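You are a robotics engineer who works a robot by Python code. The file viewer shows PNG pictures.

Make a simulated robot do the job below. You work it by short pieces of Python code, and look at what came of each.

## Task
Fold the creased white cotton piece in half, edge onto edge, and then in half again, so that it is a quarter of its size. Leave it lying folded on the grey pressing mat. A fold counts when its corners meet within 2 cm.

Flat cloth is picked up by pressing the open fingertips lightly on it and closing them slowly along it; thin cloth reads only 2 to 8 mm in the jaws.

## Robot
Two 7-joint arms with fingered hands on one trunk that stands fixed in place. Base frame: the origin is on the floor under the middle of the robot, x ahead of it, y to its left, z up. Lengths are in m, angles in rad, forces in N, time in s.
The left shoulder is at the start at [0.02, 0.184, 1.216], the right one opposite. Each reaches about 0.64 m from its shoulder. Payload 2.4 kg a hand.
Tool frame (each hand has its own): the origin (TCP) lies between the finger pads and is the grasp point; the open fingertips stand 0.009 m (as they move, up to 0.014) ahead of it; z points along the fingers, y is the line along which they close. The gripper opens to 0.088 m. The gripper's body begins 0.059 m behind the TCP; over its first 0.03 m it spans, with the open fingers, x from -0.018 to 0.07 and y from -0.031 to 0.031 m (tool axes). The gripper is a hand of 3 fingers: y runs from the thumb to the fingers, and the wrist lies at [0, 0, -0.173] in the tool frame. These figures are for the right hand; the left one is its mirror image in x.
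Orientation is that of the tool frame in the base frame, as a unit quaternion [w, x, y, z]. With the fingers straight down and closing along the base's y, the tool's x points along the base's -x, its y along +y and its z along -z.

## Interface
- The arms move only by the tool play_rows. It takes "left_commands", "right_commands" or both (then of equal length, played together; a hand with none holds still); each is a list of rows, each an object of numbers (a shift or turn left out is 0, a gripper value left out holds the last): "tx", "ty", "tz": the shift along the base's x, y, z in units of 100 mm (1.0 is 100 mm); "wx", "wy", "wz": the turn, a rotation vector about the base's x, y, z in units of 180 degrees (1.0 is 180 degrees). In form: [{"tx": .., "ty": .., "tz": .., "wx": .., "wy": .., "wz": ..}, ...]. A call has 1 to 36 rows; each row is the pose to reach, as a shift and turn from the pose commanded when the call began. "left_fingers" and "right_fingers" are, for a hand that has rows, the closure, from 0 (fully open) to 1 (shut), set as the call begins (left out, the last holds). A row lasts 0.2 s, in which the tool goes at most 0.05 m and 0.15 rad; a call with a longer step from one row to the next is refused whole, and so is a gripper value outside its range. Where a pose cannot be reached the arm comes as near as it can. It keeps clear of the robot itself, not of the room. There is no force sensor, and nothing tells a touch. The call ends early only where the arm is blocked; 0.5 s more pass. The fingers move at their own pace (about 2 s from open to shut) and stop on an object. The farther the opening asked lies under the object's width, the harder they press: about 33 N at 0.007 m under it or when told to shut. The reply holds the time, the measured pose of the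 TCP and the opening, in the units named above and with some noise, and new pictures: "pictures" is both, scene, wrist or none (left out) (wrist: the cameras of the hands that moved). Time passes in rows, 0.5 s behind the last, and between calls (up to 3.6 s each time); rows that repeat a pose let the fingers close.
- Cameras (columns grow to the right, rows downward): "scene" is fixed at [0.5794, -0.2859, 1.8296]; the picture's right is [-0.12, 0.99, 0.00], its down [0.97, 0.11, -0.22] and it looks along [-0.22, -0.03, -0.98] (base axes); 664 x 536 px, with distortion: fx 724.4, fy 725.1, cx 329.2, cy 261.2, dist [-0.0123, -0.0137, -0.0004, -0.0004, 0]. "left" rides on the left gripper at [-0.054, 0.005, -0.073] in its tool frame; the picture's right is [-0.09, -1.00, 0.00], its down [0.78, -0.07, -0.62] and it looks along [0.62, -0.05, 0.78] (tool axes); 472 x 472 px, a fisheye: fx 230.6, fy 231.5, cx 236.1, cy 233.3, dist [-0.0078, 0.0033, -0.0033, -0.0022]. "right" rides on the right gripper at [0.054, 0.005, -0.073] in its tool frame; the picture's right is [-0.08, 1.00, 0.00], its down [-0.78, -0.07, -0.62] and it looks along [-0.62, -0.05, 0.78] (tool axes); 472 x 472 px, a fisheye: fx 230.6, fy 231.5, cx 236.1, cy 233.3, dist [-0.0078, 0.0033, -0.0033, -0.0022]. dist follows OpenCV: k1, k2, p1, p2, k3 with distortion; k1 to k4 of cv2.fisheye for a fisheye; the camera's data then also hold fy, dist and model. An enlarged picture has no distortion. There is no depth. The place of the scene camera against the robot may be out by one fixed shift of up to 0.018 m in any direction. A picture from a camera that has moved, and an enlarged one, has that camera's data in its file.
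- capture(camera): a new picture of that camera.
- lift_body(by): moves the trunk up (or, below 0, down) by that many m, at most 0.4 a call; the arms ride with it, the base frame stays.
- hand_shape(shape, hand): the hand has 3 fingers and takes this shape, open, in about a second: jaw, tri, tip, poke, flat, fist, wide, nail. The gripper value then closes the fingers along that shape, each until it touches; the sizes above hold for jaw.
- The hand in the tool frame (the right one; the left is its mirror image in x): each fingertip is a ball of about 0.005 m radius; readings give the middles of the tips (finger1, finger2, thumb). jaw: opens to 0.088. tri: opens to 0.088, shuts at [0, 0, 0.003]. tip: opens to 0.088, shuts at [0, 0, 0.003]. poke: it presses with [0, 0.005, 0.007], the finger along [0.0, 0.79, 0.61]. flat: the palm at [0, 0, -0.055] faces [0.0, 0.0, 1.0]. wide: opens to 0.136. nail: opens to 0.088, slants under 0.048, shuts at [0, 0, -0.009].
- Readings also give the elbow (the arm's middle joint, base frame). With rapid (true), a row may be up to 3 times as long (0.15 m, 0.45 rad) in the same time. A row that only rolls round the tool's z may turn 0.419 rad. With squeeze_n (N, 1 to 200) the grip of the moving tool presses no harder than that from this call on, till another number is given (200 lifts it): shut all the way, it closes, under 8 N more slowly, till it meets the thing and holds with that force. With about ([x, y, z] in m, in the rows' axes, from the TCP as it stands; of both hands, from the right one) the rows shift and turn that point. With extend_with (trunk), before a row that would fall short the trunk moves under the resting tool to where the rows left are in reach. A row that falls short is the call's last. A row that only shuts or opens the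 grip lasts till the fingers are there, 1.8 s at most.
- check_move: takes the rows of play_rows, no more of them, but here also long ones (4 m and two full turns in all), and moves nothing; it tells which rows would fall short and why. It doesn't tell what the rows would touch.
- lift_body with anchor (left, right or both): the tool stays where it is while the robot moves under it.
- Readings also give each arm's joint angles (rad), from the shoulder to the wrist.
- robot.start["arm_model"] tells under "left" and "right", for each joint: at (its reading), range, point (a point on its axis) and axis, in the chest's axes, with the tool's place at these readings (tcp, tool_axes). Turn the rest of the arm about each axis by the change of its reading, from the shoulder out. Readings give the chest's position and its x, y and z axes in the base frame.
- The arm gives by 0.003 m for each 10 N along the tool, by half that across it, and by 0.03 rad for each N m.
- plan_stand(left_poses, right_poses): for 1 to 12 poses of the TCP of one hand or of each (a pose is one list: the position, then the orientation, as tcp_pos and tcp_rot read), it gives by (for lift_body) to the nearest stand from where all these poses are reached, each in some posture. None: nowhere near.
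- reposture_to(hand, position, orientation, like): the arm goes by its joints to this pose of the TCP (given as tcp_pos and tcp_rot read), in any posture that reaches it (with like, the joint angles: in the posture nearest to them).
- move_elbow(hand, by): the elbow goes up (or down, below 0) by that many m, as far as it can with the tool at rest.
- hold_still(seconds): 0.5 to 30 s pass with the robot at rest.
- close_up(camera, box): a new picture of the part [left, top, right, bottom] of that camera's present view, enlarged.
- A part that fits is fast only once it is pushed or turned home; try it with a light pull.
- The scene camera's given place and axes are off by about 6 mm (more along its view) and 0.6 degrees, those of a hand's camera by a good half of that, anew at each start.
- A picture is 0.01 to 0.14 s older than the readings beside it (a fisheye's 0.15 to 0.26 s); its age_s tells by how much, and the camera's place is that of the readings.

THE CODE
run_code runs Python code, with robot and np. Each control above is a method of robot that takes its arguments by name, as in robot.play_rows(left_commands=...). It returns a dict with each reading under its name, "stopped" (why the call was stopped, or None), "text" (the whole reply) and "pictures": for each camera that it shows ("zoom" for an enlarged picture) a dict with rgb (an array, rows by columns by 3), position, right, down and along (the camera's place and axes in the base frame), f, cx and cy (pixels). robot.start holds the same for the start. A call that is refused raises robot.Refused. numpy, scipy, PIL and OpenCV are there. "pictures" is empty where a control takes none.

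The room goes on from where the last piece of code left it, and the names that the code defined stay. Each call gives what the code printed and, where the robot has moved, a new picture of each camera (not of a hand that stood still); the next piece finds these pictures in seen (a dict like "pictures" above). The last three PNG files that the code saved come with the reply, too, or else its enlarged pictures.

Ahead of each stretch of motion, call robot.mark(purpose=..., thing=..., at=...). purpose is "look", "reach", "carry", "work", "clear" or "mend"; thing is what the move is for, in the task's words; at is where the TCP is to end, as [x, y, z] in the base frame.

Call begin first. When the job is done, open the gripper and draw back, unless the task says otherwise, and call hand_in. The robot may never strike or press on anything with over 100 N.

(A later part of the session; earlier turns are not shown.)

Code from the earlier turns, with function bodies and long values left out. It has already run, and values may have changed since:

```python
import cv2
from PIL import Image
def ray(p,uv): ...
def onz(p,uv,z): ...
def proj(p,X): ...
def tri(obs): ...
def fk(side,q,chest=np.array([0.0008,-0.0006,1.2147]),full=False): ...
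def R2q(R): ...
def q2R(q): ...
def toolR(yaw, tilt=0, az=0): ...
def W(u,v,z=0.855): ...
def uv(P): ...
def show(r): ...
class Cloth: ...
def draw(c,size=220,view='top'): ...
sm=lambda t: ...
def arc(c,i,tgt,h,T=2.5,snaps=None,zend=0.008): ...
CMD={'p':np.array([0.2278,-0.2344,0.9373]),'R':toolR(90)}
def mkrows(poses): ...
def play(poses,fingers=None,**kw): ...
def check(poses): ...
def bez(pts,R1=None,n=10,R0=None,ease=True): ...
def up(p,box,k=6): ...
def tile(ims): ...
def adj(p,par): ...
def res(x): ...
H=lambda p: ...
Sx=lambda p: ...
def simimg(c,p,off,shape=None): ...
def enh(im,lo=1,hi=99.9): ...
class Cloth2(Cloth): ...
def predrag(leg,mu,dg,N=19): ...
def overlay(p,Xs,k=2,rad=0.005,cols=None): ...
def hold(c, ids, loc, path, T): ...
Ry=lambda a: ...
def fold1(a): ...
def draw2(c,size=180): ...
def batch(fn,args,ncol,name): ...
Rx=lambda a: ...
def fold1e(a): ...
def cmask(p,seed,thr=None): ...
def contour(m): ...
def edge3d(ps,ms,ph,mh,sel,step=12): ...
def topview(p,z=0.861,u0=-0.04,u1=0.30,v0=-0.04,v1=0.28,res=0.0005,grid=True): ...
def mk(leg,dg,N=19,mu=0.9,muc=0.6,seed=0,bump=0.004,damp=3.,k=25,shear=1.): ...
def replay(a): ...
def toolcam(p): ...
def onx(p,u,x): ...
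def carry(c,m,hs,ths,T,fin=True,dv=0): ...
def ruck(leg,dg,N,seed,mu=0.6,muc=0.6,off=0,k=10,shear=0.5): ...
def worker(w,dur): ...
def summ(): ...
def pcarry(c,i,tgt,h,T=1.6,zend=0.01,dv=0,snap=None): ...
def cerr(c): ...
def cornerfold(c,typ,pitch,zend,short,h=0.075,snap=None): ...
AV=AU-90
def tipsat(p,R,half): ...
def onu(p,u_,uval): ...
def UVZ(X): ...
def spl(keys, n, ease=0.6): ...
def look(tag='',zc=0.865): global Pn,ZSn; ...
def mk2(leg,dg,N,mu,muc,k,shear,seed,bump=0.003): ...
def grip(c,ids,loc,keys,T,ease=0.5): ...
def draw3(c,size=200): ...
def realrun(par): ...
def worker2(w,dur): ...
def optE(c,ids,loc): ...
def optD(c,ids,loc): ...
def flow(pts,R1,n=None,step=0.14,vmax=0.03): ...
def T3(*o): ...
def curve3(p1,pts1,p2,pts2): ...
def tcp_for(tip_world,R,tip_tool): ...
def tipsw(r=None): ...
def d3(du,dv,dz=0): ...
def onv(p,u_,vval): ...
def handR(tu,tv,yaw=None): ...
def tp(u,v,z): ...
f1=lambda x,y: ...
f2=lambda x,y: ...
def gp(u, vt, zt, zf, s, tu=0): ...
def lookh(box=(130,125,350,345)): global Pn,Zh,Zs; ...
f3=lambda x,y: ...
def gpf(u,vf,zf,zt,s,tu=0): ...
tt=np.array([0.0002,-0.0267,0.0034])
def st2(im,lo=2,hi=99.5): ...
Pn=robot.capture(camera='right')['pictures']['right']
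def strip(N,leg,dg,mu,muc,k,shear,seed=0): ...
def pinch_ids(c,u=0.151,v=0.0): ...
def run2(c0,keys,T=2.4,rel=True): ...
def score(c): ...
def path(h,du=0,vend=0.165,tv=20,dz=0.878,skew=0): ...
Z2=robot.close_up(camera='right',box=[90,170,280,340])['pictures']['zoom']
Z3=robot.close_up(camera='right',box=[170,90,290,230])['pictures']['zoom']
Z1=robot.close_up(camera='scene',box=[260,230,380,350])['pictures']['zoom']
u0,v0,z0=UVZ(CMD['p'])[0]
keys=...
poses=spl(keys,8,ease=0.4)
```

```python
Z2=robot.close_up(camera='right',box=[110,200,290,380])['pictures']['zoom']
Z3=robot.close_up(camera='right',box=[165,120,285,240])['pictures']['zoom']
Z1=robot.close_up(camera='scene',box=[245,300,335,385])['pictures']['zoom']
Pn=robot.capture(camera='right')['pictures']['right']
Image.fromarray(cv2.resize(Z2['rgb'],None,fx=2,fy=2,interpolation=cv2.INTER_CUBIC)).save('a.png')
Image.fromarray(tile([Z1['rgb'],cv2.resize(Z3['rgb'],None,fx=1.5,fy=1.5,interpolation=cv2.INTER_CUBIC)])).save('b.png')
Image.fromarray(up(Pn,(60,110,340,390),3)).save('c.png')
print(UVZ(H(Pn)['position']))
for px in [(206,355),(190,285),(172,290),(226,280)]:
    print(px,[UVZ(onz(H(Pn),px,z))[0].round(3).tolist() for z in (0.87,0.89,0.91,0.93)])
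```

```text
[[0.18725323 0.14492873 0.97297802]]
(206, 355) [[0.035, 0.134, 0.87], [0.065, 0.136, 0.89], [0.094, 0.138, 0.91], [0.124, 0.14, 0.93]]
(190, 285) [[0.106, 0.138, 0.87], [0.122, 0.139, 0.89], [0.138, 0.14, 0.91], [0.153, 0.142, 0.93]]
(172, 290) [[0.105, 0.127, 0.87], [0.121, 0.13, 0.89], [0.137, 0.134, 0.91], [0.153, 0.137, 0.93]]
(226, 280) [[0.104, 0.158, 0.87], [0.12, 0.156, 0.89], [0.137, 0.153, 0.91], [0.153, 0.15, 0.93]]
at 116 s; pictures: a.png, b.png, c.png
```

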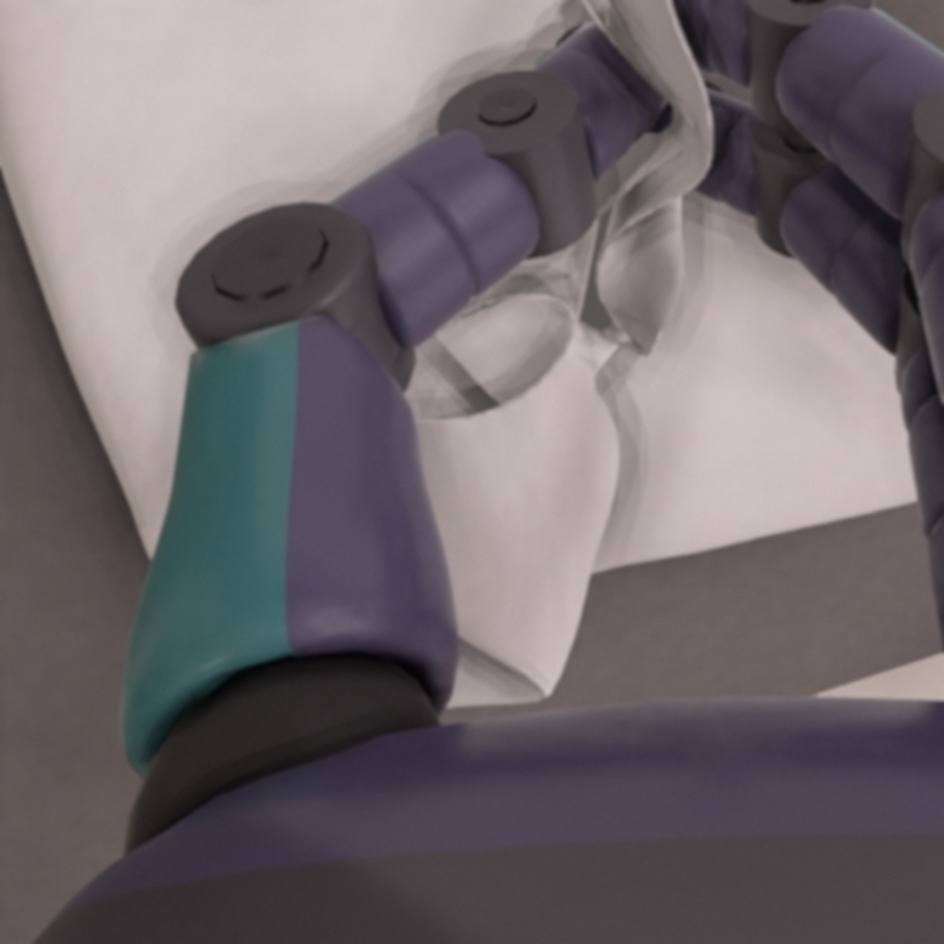

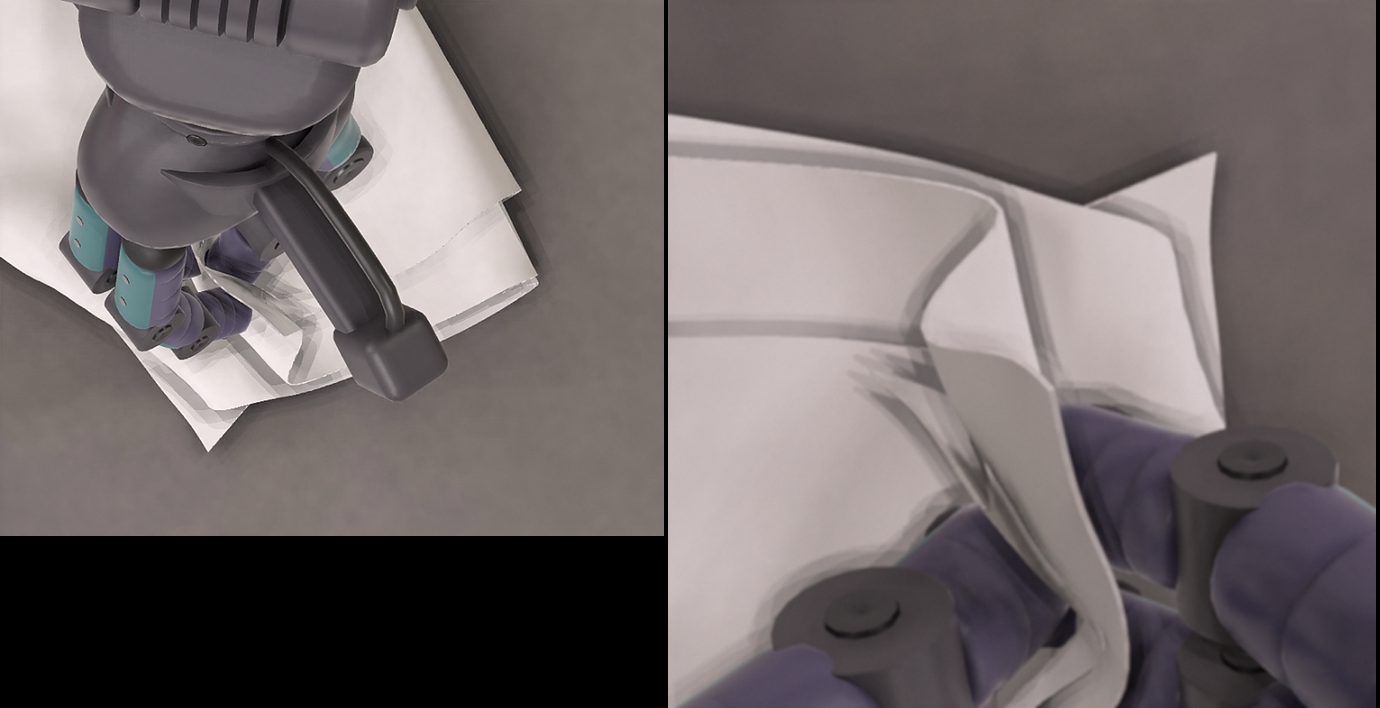

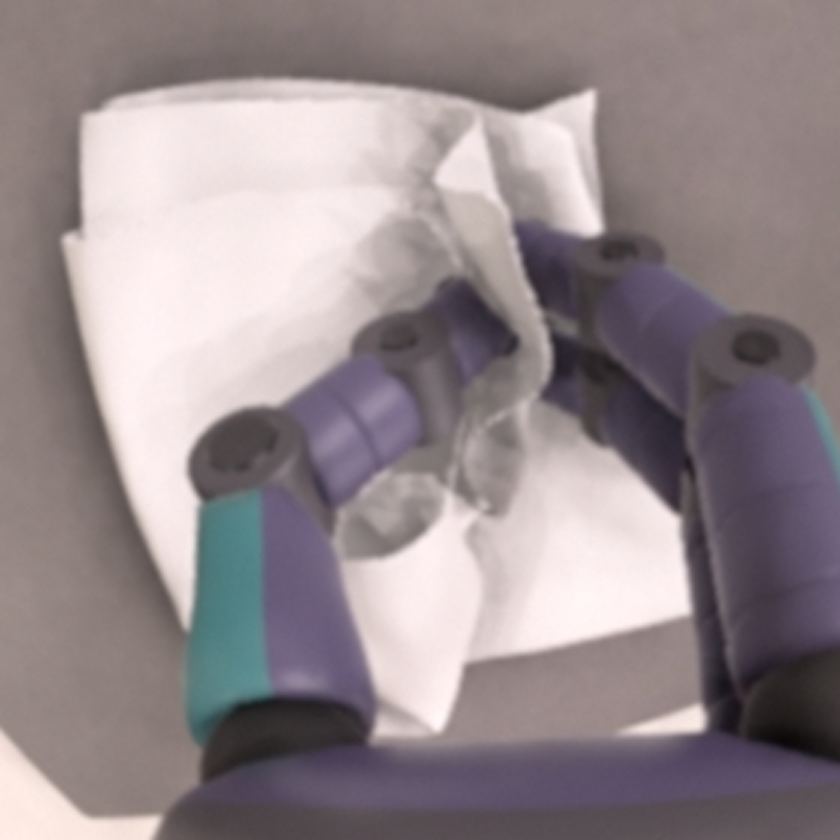

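```python
R=CMD['R']
k=[(W(0.153,0.166,0.888),R),(W(0.155,0.1665,0.882),R),(W(0.156,0.167,0.8785),R)]
robot.mark(purpose='work',thing='second fold of the cotton piece',at=k[-1][0].tolist())
play(k);print(UVZ(tipsw()).round(4))
Zb=robot.close_up(camera='right',box=[165,120,285,240])['pictures']['zoom']
k=[(W(0.156,0.168,0.8790),R),(W(0.156,0.170,0.8805),R),(W(0.156,0.173,0.8825),R),(W(0.156,0.175,0.8845),R),(W(0.156,0.176,0.886),R)]
robot.mark(purpose='clear',thing='near corners of the cotton piece',at=k[-1][0].tolist())
play(k,fingers=0.55);print(UVZ(tipsw()).round(4))
look()
Z3=robot.close_up(camera='right',box=[145,140,305,300])['pictures']['zoom']
Image.fromarray(tile([cv2.resize(Zb['rgb'],None,fx=1.5,fy=1.5,interpolation=cv2.INTER_CUBIC),cv2.resize(Z3['rgb'],None,fx=1.5,fy=1.5,interpolation=cv2.INTER_CUBIC)])).save('c.png')
```

```text
t 117.0 stop None pos [0.4919, -0.364, 0.8789] rot [0.095, 0.915, 0.366, 0.139] open 0.0
 tips [[0.0082, -0.0006, 0.0029], [-0.0079, -0.0008, 0.0016], [-0.0011, -0.0088, 0.0012]] q [1.868, 0.585, 0.524, 0.738, -0.745, -0.906, 0.693] elbow [0.2233, -0.303, 1.0942] chest [0.0002, -0.0001, 1.0563]
 err mm [-1.   0.3  0.4] deg [ 0.05 -0.07 -0.14]
[[0.164  0.1659 0.8775]
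 [0.148  0.1661 0.8757]
 [0.1546 0.158  0.8751]]
t 118.6 stop None pos [0.4978, -0.3716, 0.8859] rot [0.094, 0.915, 0.367, 0.138] open 0.0401
 tips [[0.0078, 0.0258, 0.0031], [-0.0074, 0.0245, 0.0032], [0.0004, -0.026, 0.0025]] q [1.812, 0.557, 0.56, 0.588, -0.707, -0.983, 0.616] elbow [0.2299, -0.2997, 1.0838] chest [0.0002, -0.0001, 1.0563]
 err mm [-1.2 -0.6 -0.1] deg [ 0.1   0.09 -0.03]
[[0.1629 0.2009 0.8915]
 [0.148  0.2005 0.8882]
 [0.1556 0.1513 0.8765]]
at 119 s; pictures: scene, right, a.png, b.png, c.png
```

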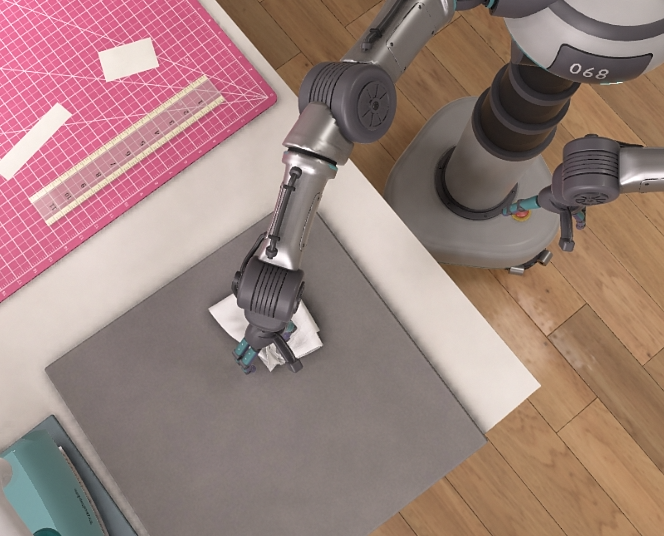

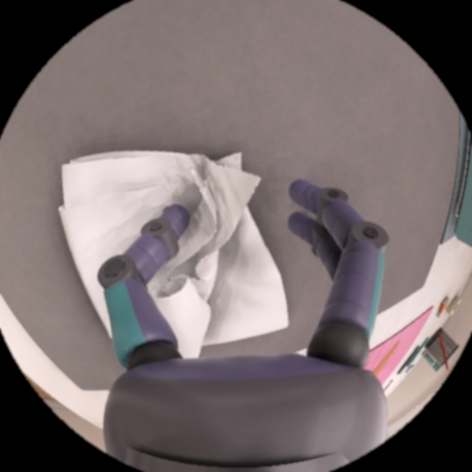

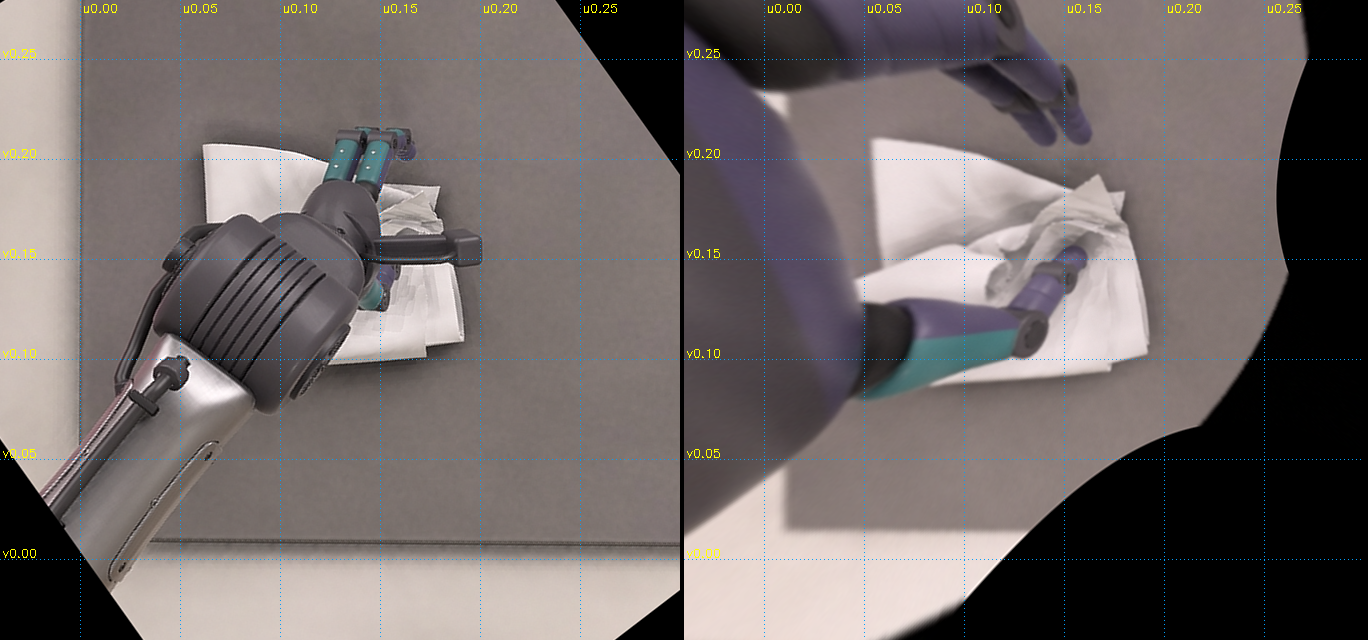

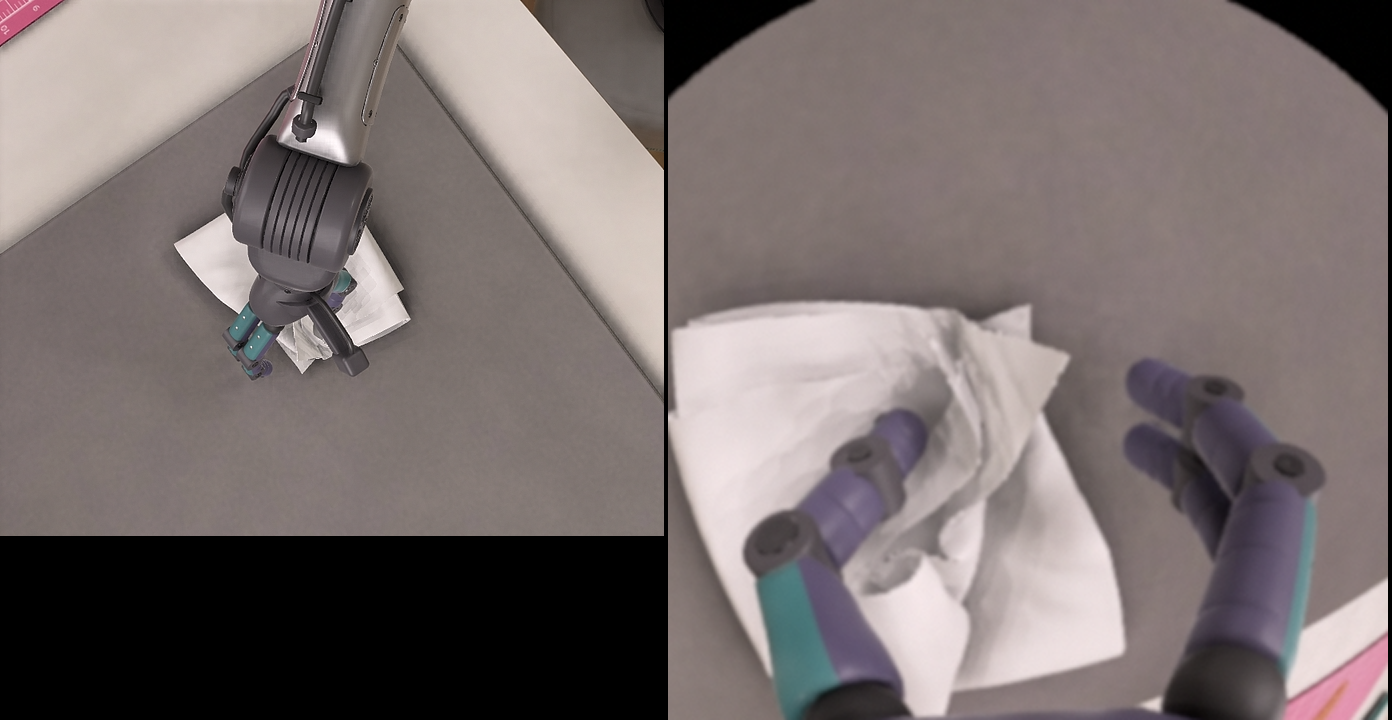

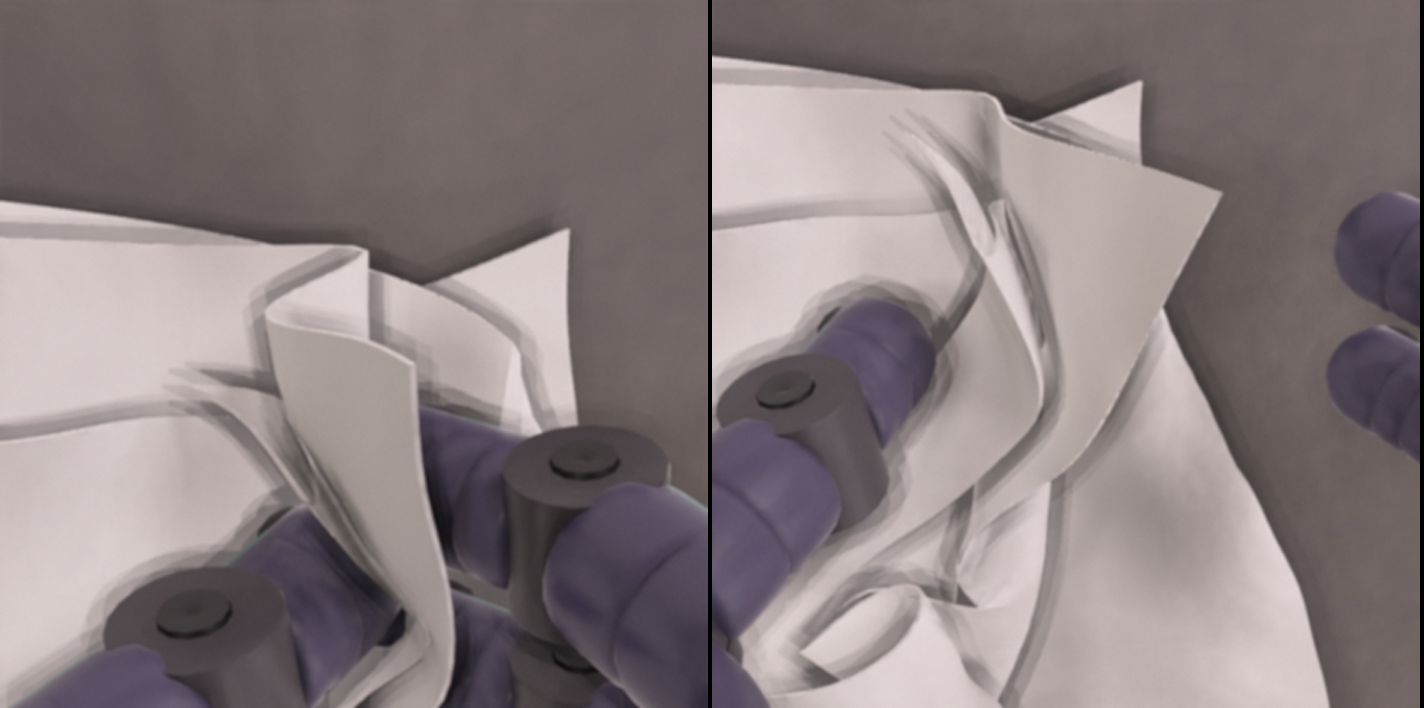

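```python
R1=handR(0,30,AV)
p1=W(0.138,0.115,0.938)
poses=bez([CMD['p'],CMD['p']+d3(0.004,-0.004,0.055),p1+d3(0.008,0.03,0.008),p1],R1,n=8)
print(UVZ(np.array([p+R@tt for p,R in poses])).round(4))
check(poses)
robot.mark(purpose='reach',thing='crease corner of the cotton piece',at=poses[-1][0].tolist())
play(poses);print(UVZ(tipsw()).round(4))
look()
```

```text
[[0.1575 0.15   0.8878]
 [0.1572 0.1467 0.9019]
 [0.1555 0.1407 0.914 ]
 [0.1522 0.132  0.9221]
 [0.148  0.1215 0.9257]
 [0.1439 0.1105 0.9258]
 [0.1404 0.1007 0.9239]
 [0.1382 0.0936 0.9217]]
every row is in reach
right fingertips at the last pose, as now bent (base frame): [[0.464, -0.35, 0.948], [0.452, -0.36, 0.948], [0.428, -0.322, 0.922]]
t 120.6 stop None pos [0.4424, -0.3394, 0.939] rot [0.241, 0.901, 0.348, 0.095] open 0.0401
 tips [[0.0078, 0.0258, 0.0031], [-0.0074, 0.0245, 0.0032], [0.0004, -0.026, 0.0025]] q [2.386, 0.429, 0.126, 1.477, -1.136, -0.724, 1.365] elbow [0.1882, -0.2832, 1.1976] chest [-0.0005, 0.0002, 1.0549]
 err mm [-2.3 -1.5  1. ] deg [ 0.11 -0.16  0.09]
[[0.1431 0.1385 0.9493]
 [0.1279 0.1374 0.9485]
 [0.1357 0.0933 0.9238]]
at 121 s; pictures: scene, right, a.png, b.png
```

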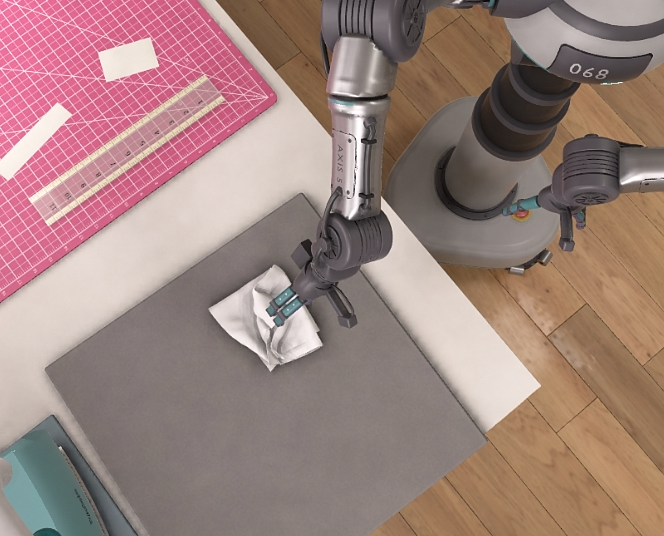

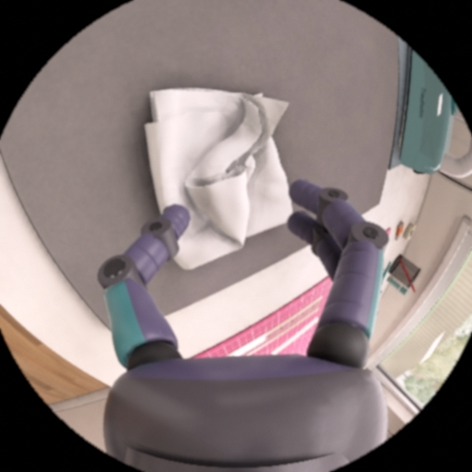

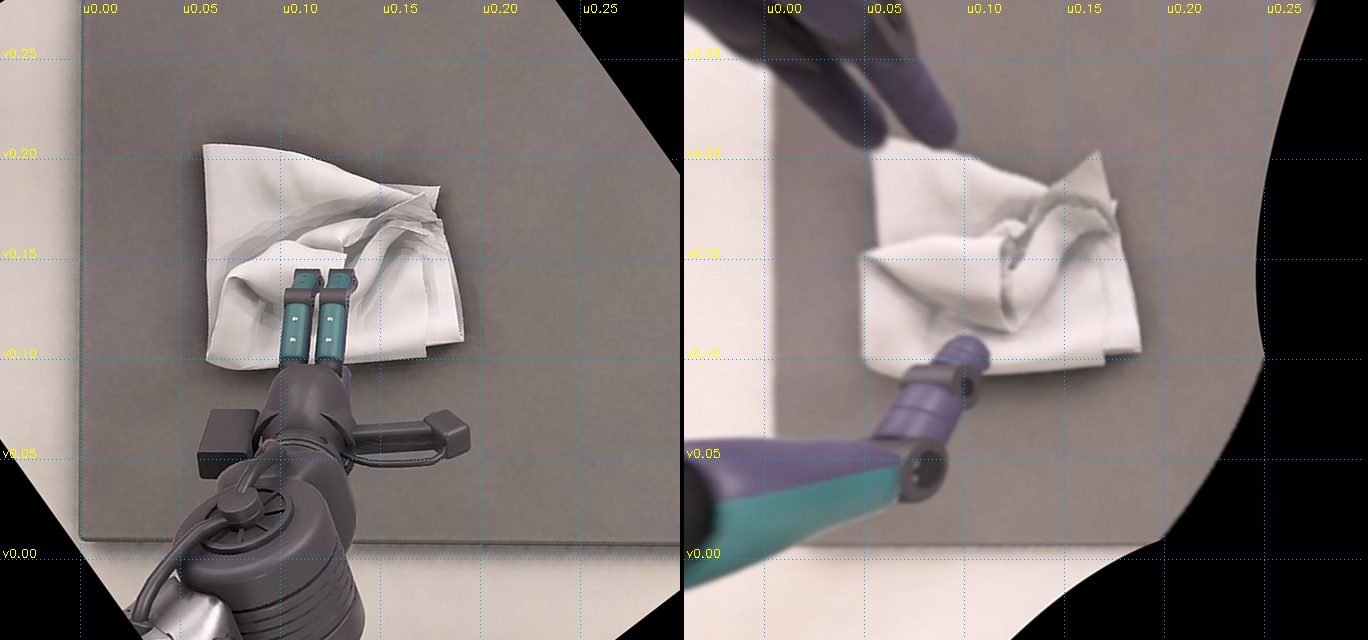

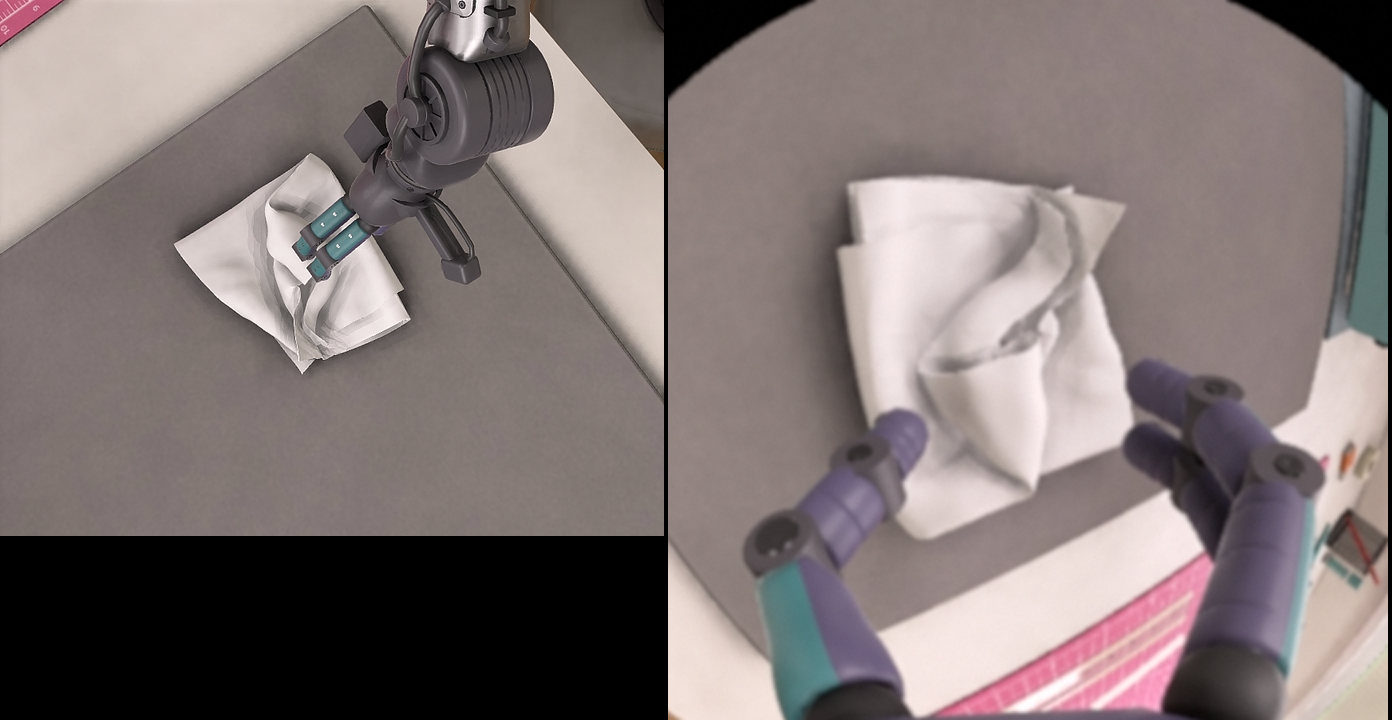

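```python
Z2=robot.close_up(camera='right',box=[140,80,310,270])['pictures']['zoom']
Z1=robot.close_up(camera='scene',box=[225,262,335,378])['pictures']['zoom']
Z3=robot.close_up(camera='right',box=[180,130,270,220])['pictures']['zoom']
Image.fromarray(cv2.resize(Z2['rgb'],None,fx=2,fy=2,interpolation=cv2.INTER_CUBIC)).save('a.png')
Image.fromarray(cv2.resize(Z1['rgb'],None,fx=2,fy=2,interpolation=cv2.INTER_CUBIC)).save('b.png')
Image.fromarray(cv2.resize(Z3['rgb'],None,fx=2,fy=2,interpolation=cv2.INTER_CUBIC)).save('c.png')
```

```text
at 121 s; pictures: a.png, b.png, c.png
```

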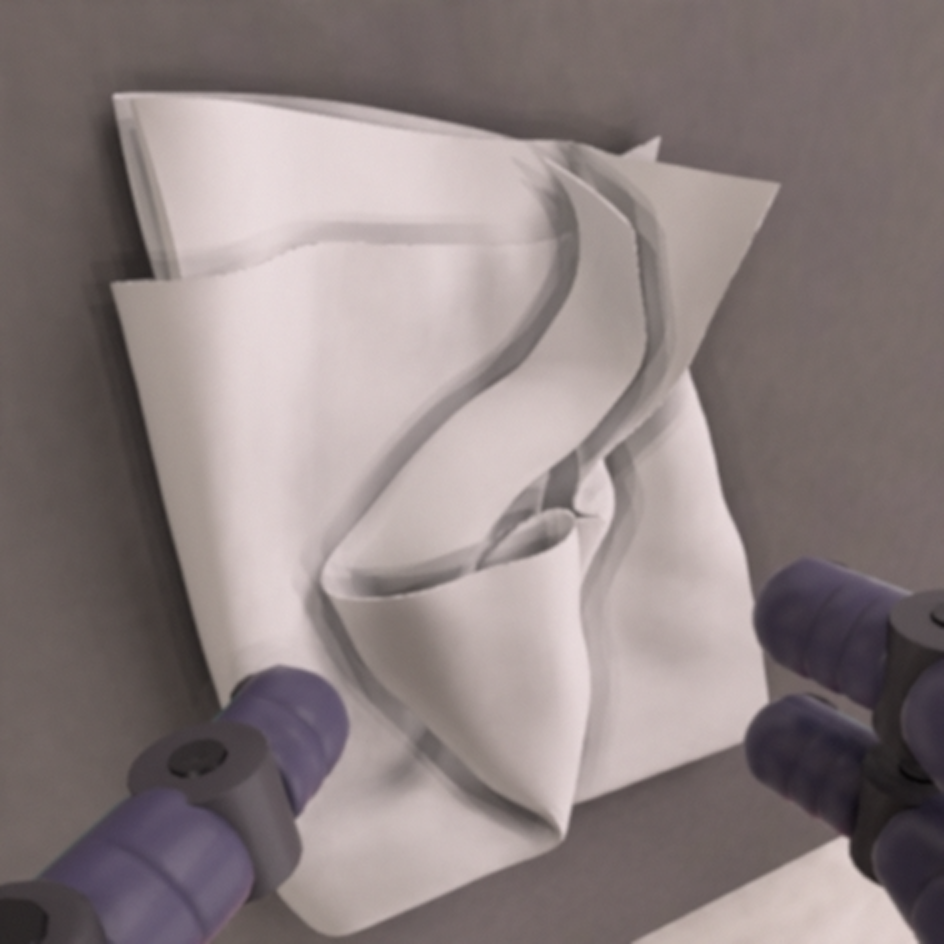

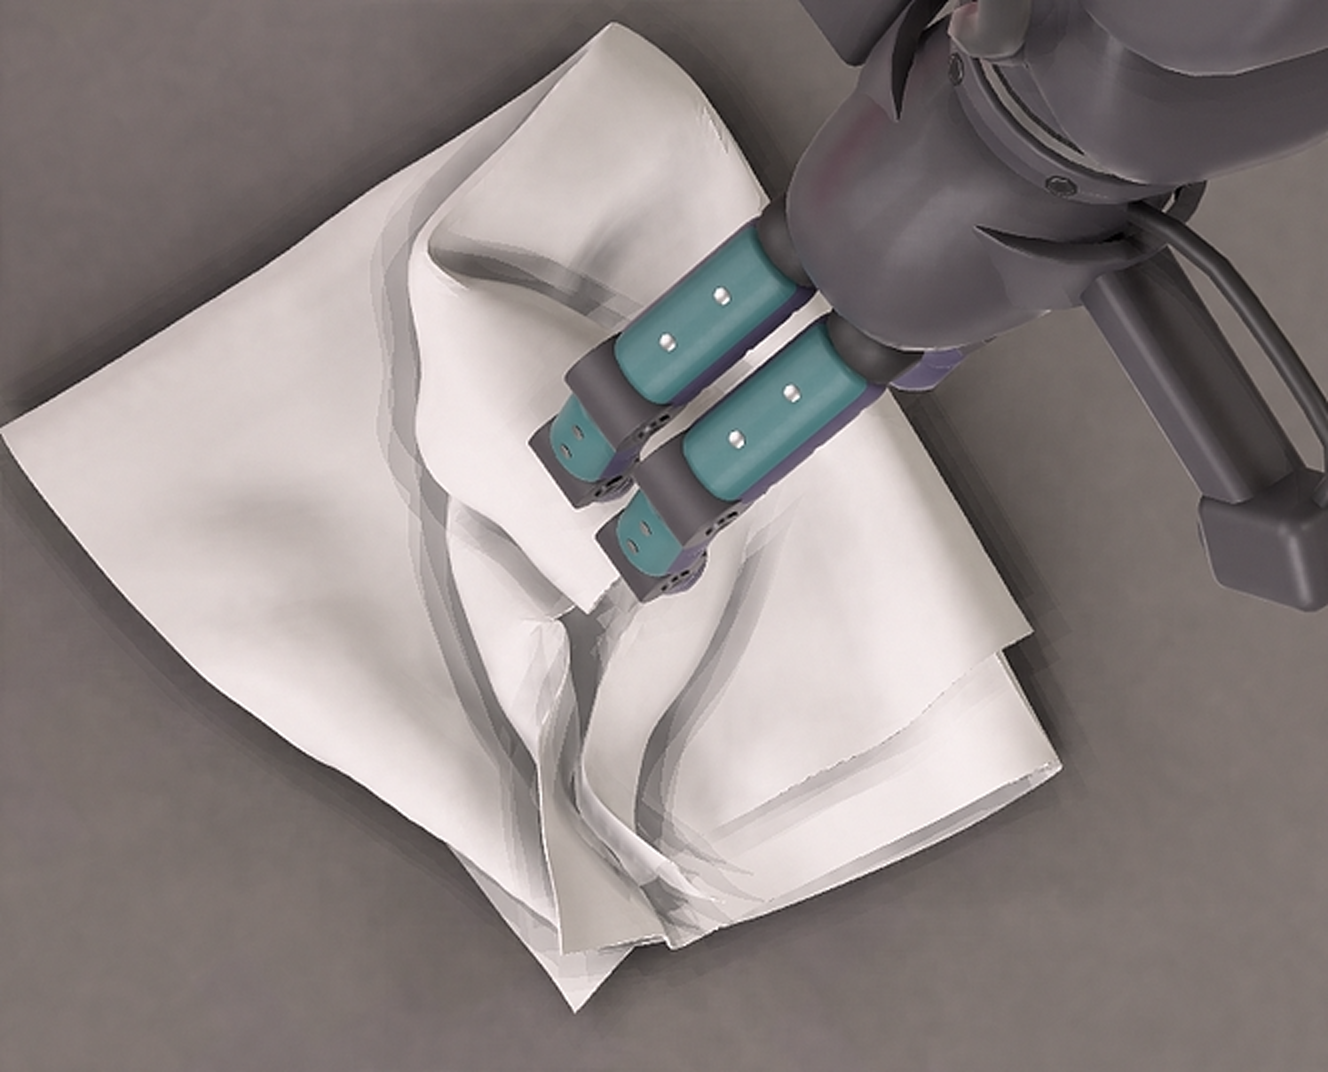

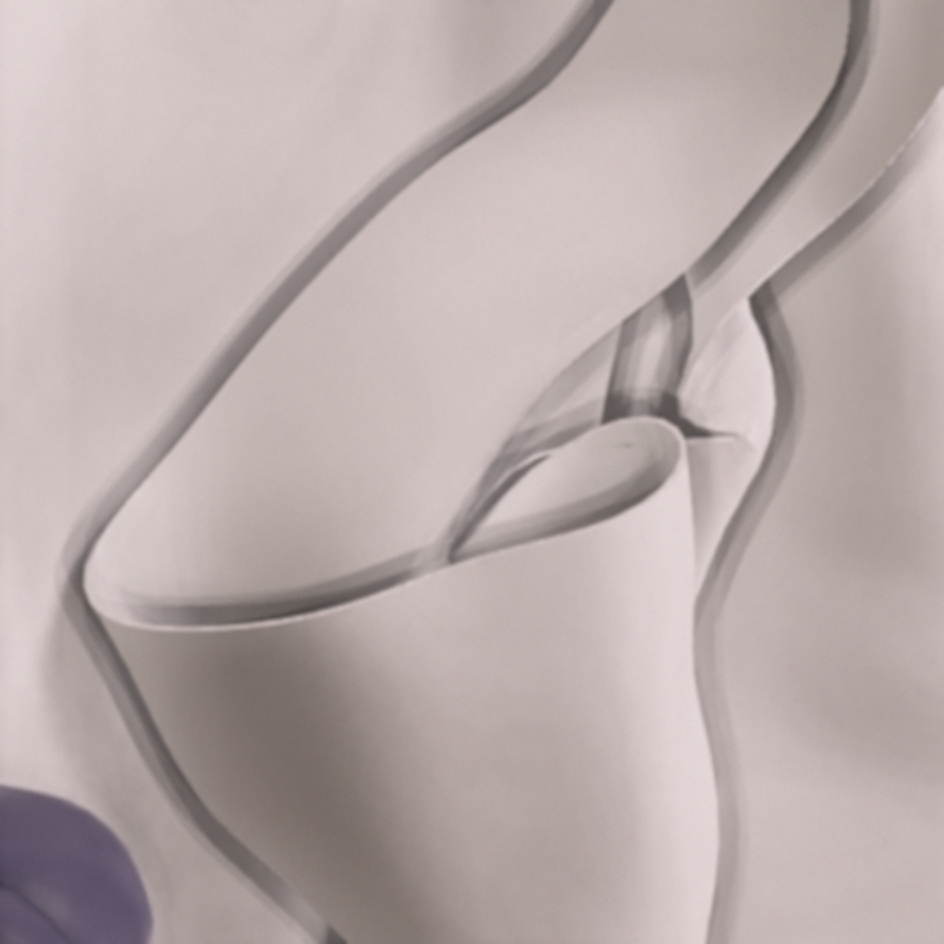

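```python
S1=Sx(Z1);H2=H(Z2);H3=H(Z3)
print('N',T3((S1,f2(590,612)),(H2,f2(578,520))),T3((S1,f2(590,612)),(H3,f2(683,445))))
print('K2',T3((S1,f2(428,250)),(H2,f2(563,835))))
print('A',T3((S1,f2(562,952)),(H2,f2(780,183))))
print('B',T3((S1,f2(705,905)),(H2,f2(548,158))))
print('C',T3((S1,f2(575,1012)),(H2,f2(659,137))))
print('K',T3((S1,f2(612,23)),(H2,f2(335,935))))
print('outer free fold',T3((S1,f2(1032,632)),(H2,f2(112,283))))
print('inner free fold',T3((S1,f2(1061,768)),(H2,f2(114,95))))
print('Z tip',T3((S1,f2(530,622)),(H3,f2(742,437))))
print('outer hem')
curve3(H2,[f2(*a) for a in [(578,240),(560,300),(520,350),(470,395),(420,445),(370,510),(335,555)]],S1,[f2(*a) for a in [(660,868),(640,840),(635,790),(648,740),(690,685),(725,620),(742,560),(750,520)]])
print('outer ridge')
curve3(H2,[f2(*a) for a in [(630,225),(645,300),(635,380),(590,435),(540,478)]],S1,[f2(*a) for a in [(660,890),(610,845),(582,790),(585,740),(600,680),(625,635)]])
print('inner hem')
curve3(H2,[f2(*a) for a in [(740,255),(700,340),(660,400),(605,458)]],S1,[f2(*a) for a in [(562,952),(548,880),(540,800),(538,760),(555,700),(570,660),(565,625)]])
print('cone +v side')
curve3(H2,[f2(*a) for a in [(583,600),(590,680),(582,760)]],S1,[f2(*a) for a in [(590,612),(545,570),(500,528),(445,492),(418,455),(420,380),(410,290)]])
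print('turn',[UVZ(onz(H2,f2(322,580),z))[0].round(3).tolist() for z in (0.88,0.89,0.90)])
print('rim mid',[UVZ(onz(H2,f2(450,582),z))[0].round(3).tolist() for z in (0.88,0.89,0.90)])
print('F',UVZ(onz(S1,f2(1,428),0.867)).round(4))
```

```text
N ([0.134, 0.1508, 0.8864], [3.1, 3.1]) ([0.1338, 0.1507, 0.8858], [3.2, 3.2])
K2 ([0.0802, 0.1397, 0.8942], [2.5, 2.5])
A ([0.1726, 0.1825, 0.8896], [1.8, 1.8])
B ([0.1765, 0.1625, 0.8617], [1.3, 1.3])
C ([0.177, 0.1867, 0.8557], [1.9, 1.9])
K ([0.066, 0.0986, 0.8802], [2.1, 2.1])
outer free fold ([0.1693, 0.0999, 0.8464], [1.9, 1.9])
inner free fold ([0.1888, 0.1082, 0.8396], [0.9, 0.9])
Z tip ([0.1296, 0.1587, 0.8796], [2.6, 2.6])
outer hem
   (288.75, 119.75) ([0.1647, 0.1646, 0.8658], [0.0, 0.0])
   (279.75, 149.75) ([0.1576, 0.1597, 0.8677], [0.0, 0.0])
   (259.75, 174.75) ([0.1528, 0.1503, 0.871], [0.0, 0.0])
   (234.75, 197.25) ([0.1488, 0.1404, 0.8727], [0.0, 0.0])
   (209.75, 222.25) ([0.1428, 0.1322, 0.8704], [0.0, 0.0])
   (184.75, 254.75) ([0.135, 0.1245, 0.8661], [1.5, 1.5])
   (167.25, 277.25) ([0.1314, 0.1212, 0.8631], [5.8, 5.8])
outer ridge
   (314.75, 112.25) ([0.1668, 0.1681, 0.8746], [0.0, 0.0])
   (322.25, 149.75) ([0.1576, 0.1677, 0.8787], [0.0, 0.0])
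   (317.25, 189.75) ([0.1491, 0.1607, 0.886], [0.0, 0.0])
   (294.75, 217.25) ([0.1434, 0.1522, 0.8867], [0.0, 0.0])
   (269.75, 238.75) ([0.1387, 0.1487, 0.8787], [2.8, 2.8])
inner hem
   (369.75, 127.25) ([0.1628, 0.1774, 0.8881], [0.0, 0.0])
   (349.75, 169.75) ([0.1525, 0.1718, 0.8867], [0.0, 0.0])
   (329.75, 199.75) ([0.1455, 0.1649, 0.8863], [0.0, 0.0])
   (302.25, 228.75) ([0.1378, 0.1572, 0.8826], [0.0, 0.0])
cone +v side
   (291.25, 299.75) ([0.1077, 0.1593, 0.8697], [0.0, 0.0])
   (294.75, 339.75) ([0.0961, 0.155, 0.8778], [0.0, 0.0])
   (290.75, 379.75) ([0.0851, 0.148, 0.8851], [0.0, 0.0])
turn [[0.131, 0.11, 0.88], [0.136, 0.108, 0.89], [0.14, 0.105, 0.9]]
rim mid [[0.125, 0.13, 0.88], [0.13, 0.126, 0.89], [0.135, 0.122, 0.9]]
F [[0.0617 0.2068 0.867 ]]
at 121 s; pictures: none, as the robot has not moved
```

```python
R1=handR(0,14,AV)
p1=W(0.125,0.149,0.908)
poses=bez([CMD['p'],p1+d3(0.002,-0.008,0.025),p1],R1,n=6)
check(poses+[(W(0.072,0.188,0.885),handR(0,20,AV-80))])
robot.mark(purpose='reach',thing='crease corner of the cotton piece',at=poses[-1][0].tolist())
play(poses,fingers=0.81);print(UVZ(tipsw()).round(4))
Zp,Zp3=Z2,Z3
Z2=robot.close_up(camera='right',box=[150,150,320,320])['pictures']['zoom']
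Image.fromarray(cv2.resize(Z2['rgb'],None,fx=2,fy=2,interpolation=cv2.INTER_CUBIC)).save('a.png')
```

```text
every row is in reach
right fingertips at the last pose, as now bent (base frame): [[0.434, -0.461, 0.886], [0.422, -0.452, 0.881], [0.459, -0.417, 0.88]]
t 122.1 stop None pos [0.455, -0.3707, 0.9067] rot [0.112, 0.926, 0.357, 0.044] open 0.0172
 tips [[0.0083, 0.014, 0.0036], [-0.0076, 0.013, 0.0033], [0.0001, -0.0136, 0.0023]] q [2.058, 0.572, 0.379, 0.918, -0.829, -1.051, 0.826] elbow [0.2143, -0.3041, 1.1303] chest [-0.0005, 0.0002, 1.0549]
 err mm [-2.9  1.1 -1.3] deg [ 0.19  0.05 -0.03]
[[0.1319 0.1607 0.9066]
 [0.116  0.1597 0.9066]
 [0.1237 0.1336 0.9012]]
at 122 s; pictures: scene, right, a.png
```

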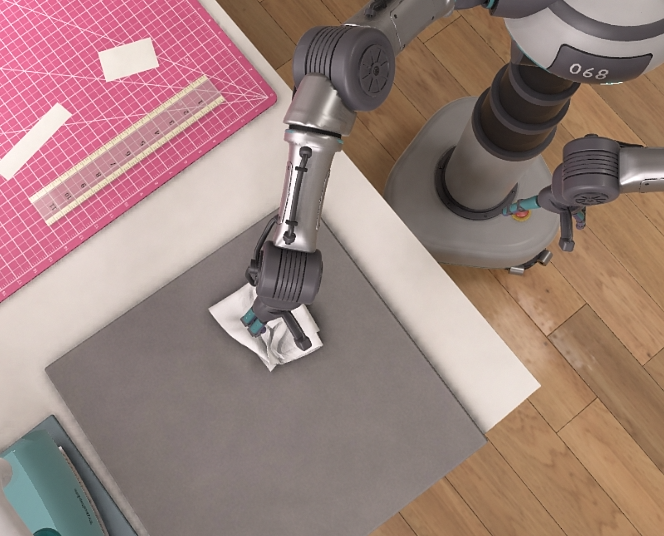

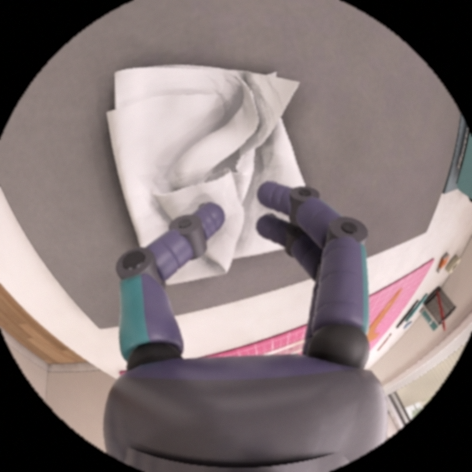

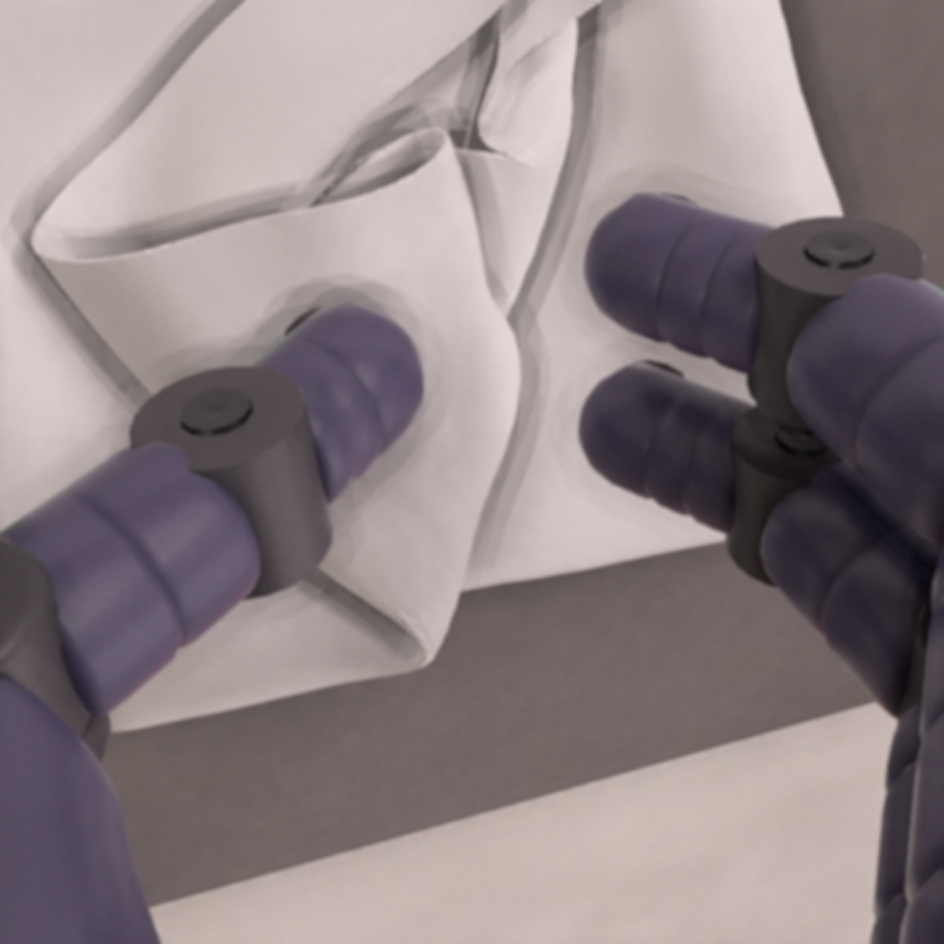

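```python
Hp=H(Zp);Hp3=H(Zp3);H2=H(Z2)
print(UVZ(Hp['position']),UVZ(H2['position']))
print('N',T3((Hp3,f2(683,440)),(H2,f2(445,135))))
print('turn',T3((Hp3,f2(86,585)),(H2,f2(33,240))))
print('K2',T3((Hp,f2(563,835)),(H2,f2(428,662))))
print('Ztip',T3((Hp3,f2(742,437)),(H2,f2(515,157))))
print('rim')
curve3(H2,[f2(*a) for a in [(90,261),(170,243),(250,215),(330,200),(400,178),(435,155)]],Hp3,[f2(*a) for a in [(95,610),(180,629),(270,621),(350,598),(430,570),(520,545),(600,524),(650,500),(680,460)]])
Z1n=robot.close_up(camera='right',box=[200,50,320,170])['pictures']['zoom']
Image.fromarray(cv2.resize(Z1n['rgb'],None,fx=2,fy=2,interpolation=cv2.INTER_CUBIC)).save('a.png')
```

```text
[[0.18804402 0.0805048  1.00387346]] [[0.1773112  0.13187508 0.98125079]]
N ([0.1348, 0.1483, 0.8872], [2.7, 2.7])
turn ([0.1303, 0.1109, 0.8771], [0.3, 0.3])
K2 ([0.076, 0.1393, 0.8906], [0.8, 0.8])
Ztip ([0.1304, 0.1557, 0.8824], [1.7, 1.7])
rim
   (44.75, 130.25) ([0.1239, 0.114, 0.8695], [0.0, 0.0])
   (84.75, 121.25) ([0.1118, 0.1198, 0.8435], [0.0, 0.0])
   (124.75, 107.25) ([0.0923, 0.1298, 0.7994], [0.8, 0.8])
   (164.75, 99.75) ([0.0568, 0.1481, 0.7235], [1.1, 1.1])
   (199.75, 88.75) ([0.1367, 0.143, 0.8958], [1.6, 1.6])
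   (217.25, 77.25) ([0.1341, 0.147, 0.8888], [2.4, 2.4])
at 122 s; pictures: a.png
```

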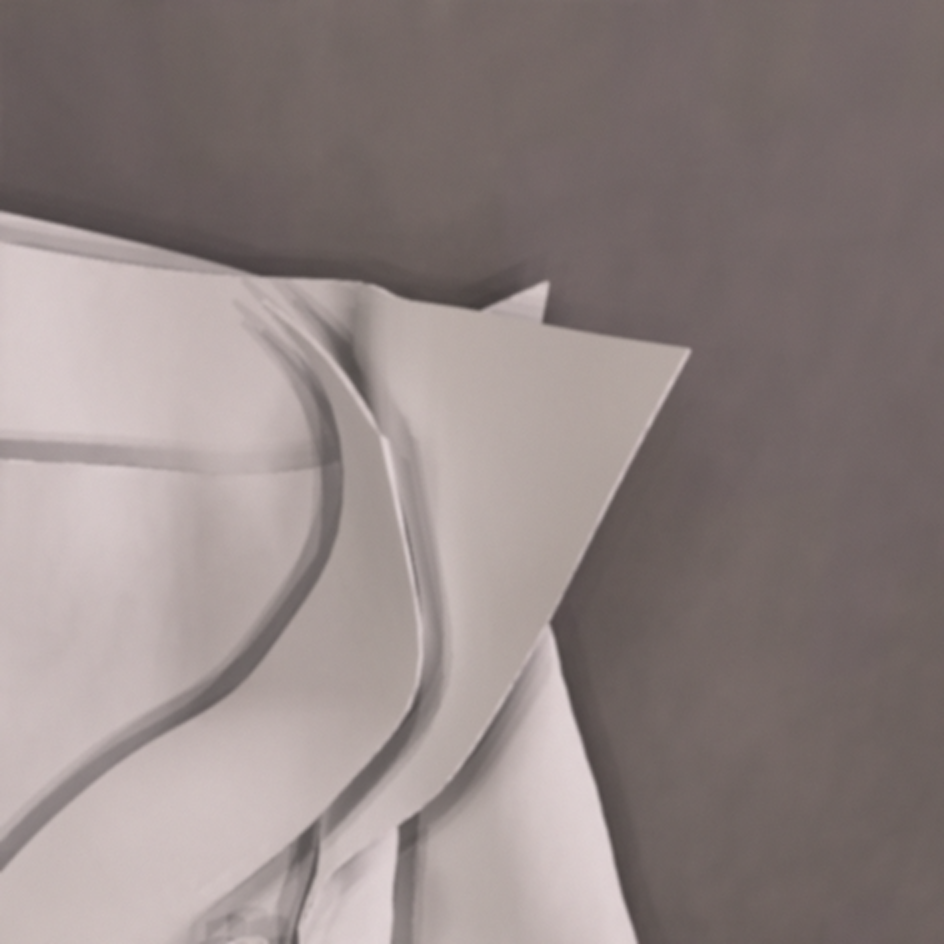

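```python
R1=handR(0,9,AV)
p1=W(0.125,0.1505,0.8895)
poses=bez([CMD['p'],p1],R1,n=4)
check(poses)
robot.mark(purpose='reach',thing='crease corner of the cotton piece',at=poses[-1][0].tolist())
play(poses);print(UVZ(tipsw()).round(4))
Z2=robot.close_up(camera='right',box=[150,150,320,320])['pictures']['zoom']
Image.fromarray(cv2.resize(Z2['rgb'],None,fx=2,fy=2,interpolation=cv2.INTER_CUBIC)).save('a.png')
```

```text
every row is in reach
right fingertips at the last pose, as now bent (base frame): [[0.472, -0.378, 0.888], [0.46, -0.388, 0.888], [0.448, -0.363, 0.885]]
t 123.4 stop None pos [0.4575, -0.373, 0.8886] rot [0.074, 0.93, 0.36, 0.03] open 0.0172
 tips [[0.0079, 0.0142, 0.004], [-0.0073, 0.0146, 0.0033], [0.0001, -0.0136, 0.0023]] q [1.897, 0.548, 0.456, 0.681, -0.733, -1.164, 0.693] elbow [0.2293, -0.2986, 1.1013] chest [-0.0005, 0.0002, 1.0549]
 err mm [-1.4 -0.1 -0.9] deg [-0.02 -0.21  0.13]
[[0.1318 0.1643 0.8869]
 [0.1166 0.1646 0.8876]
 [0.124  0.1366 0.8842]]
at 123 s; pictures: scene, right, a.png
```

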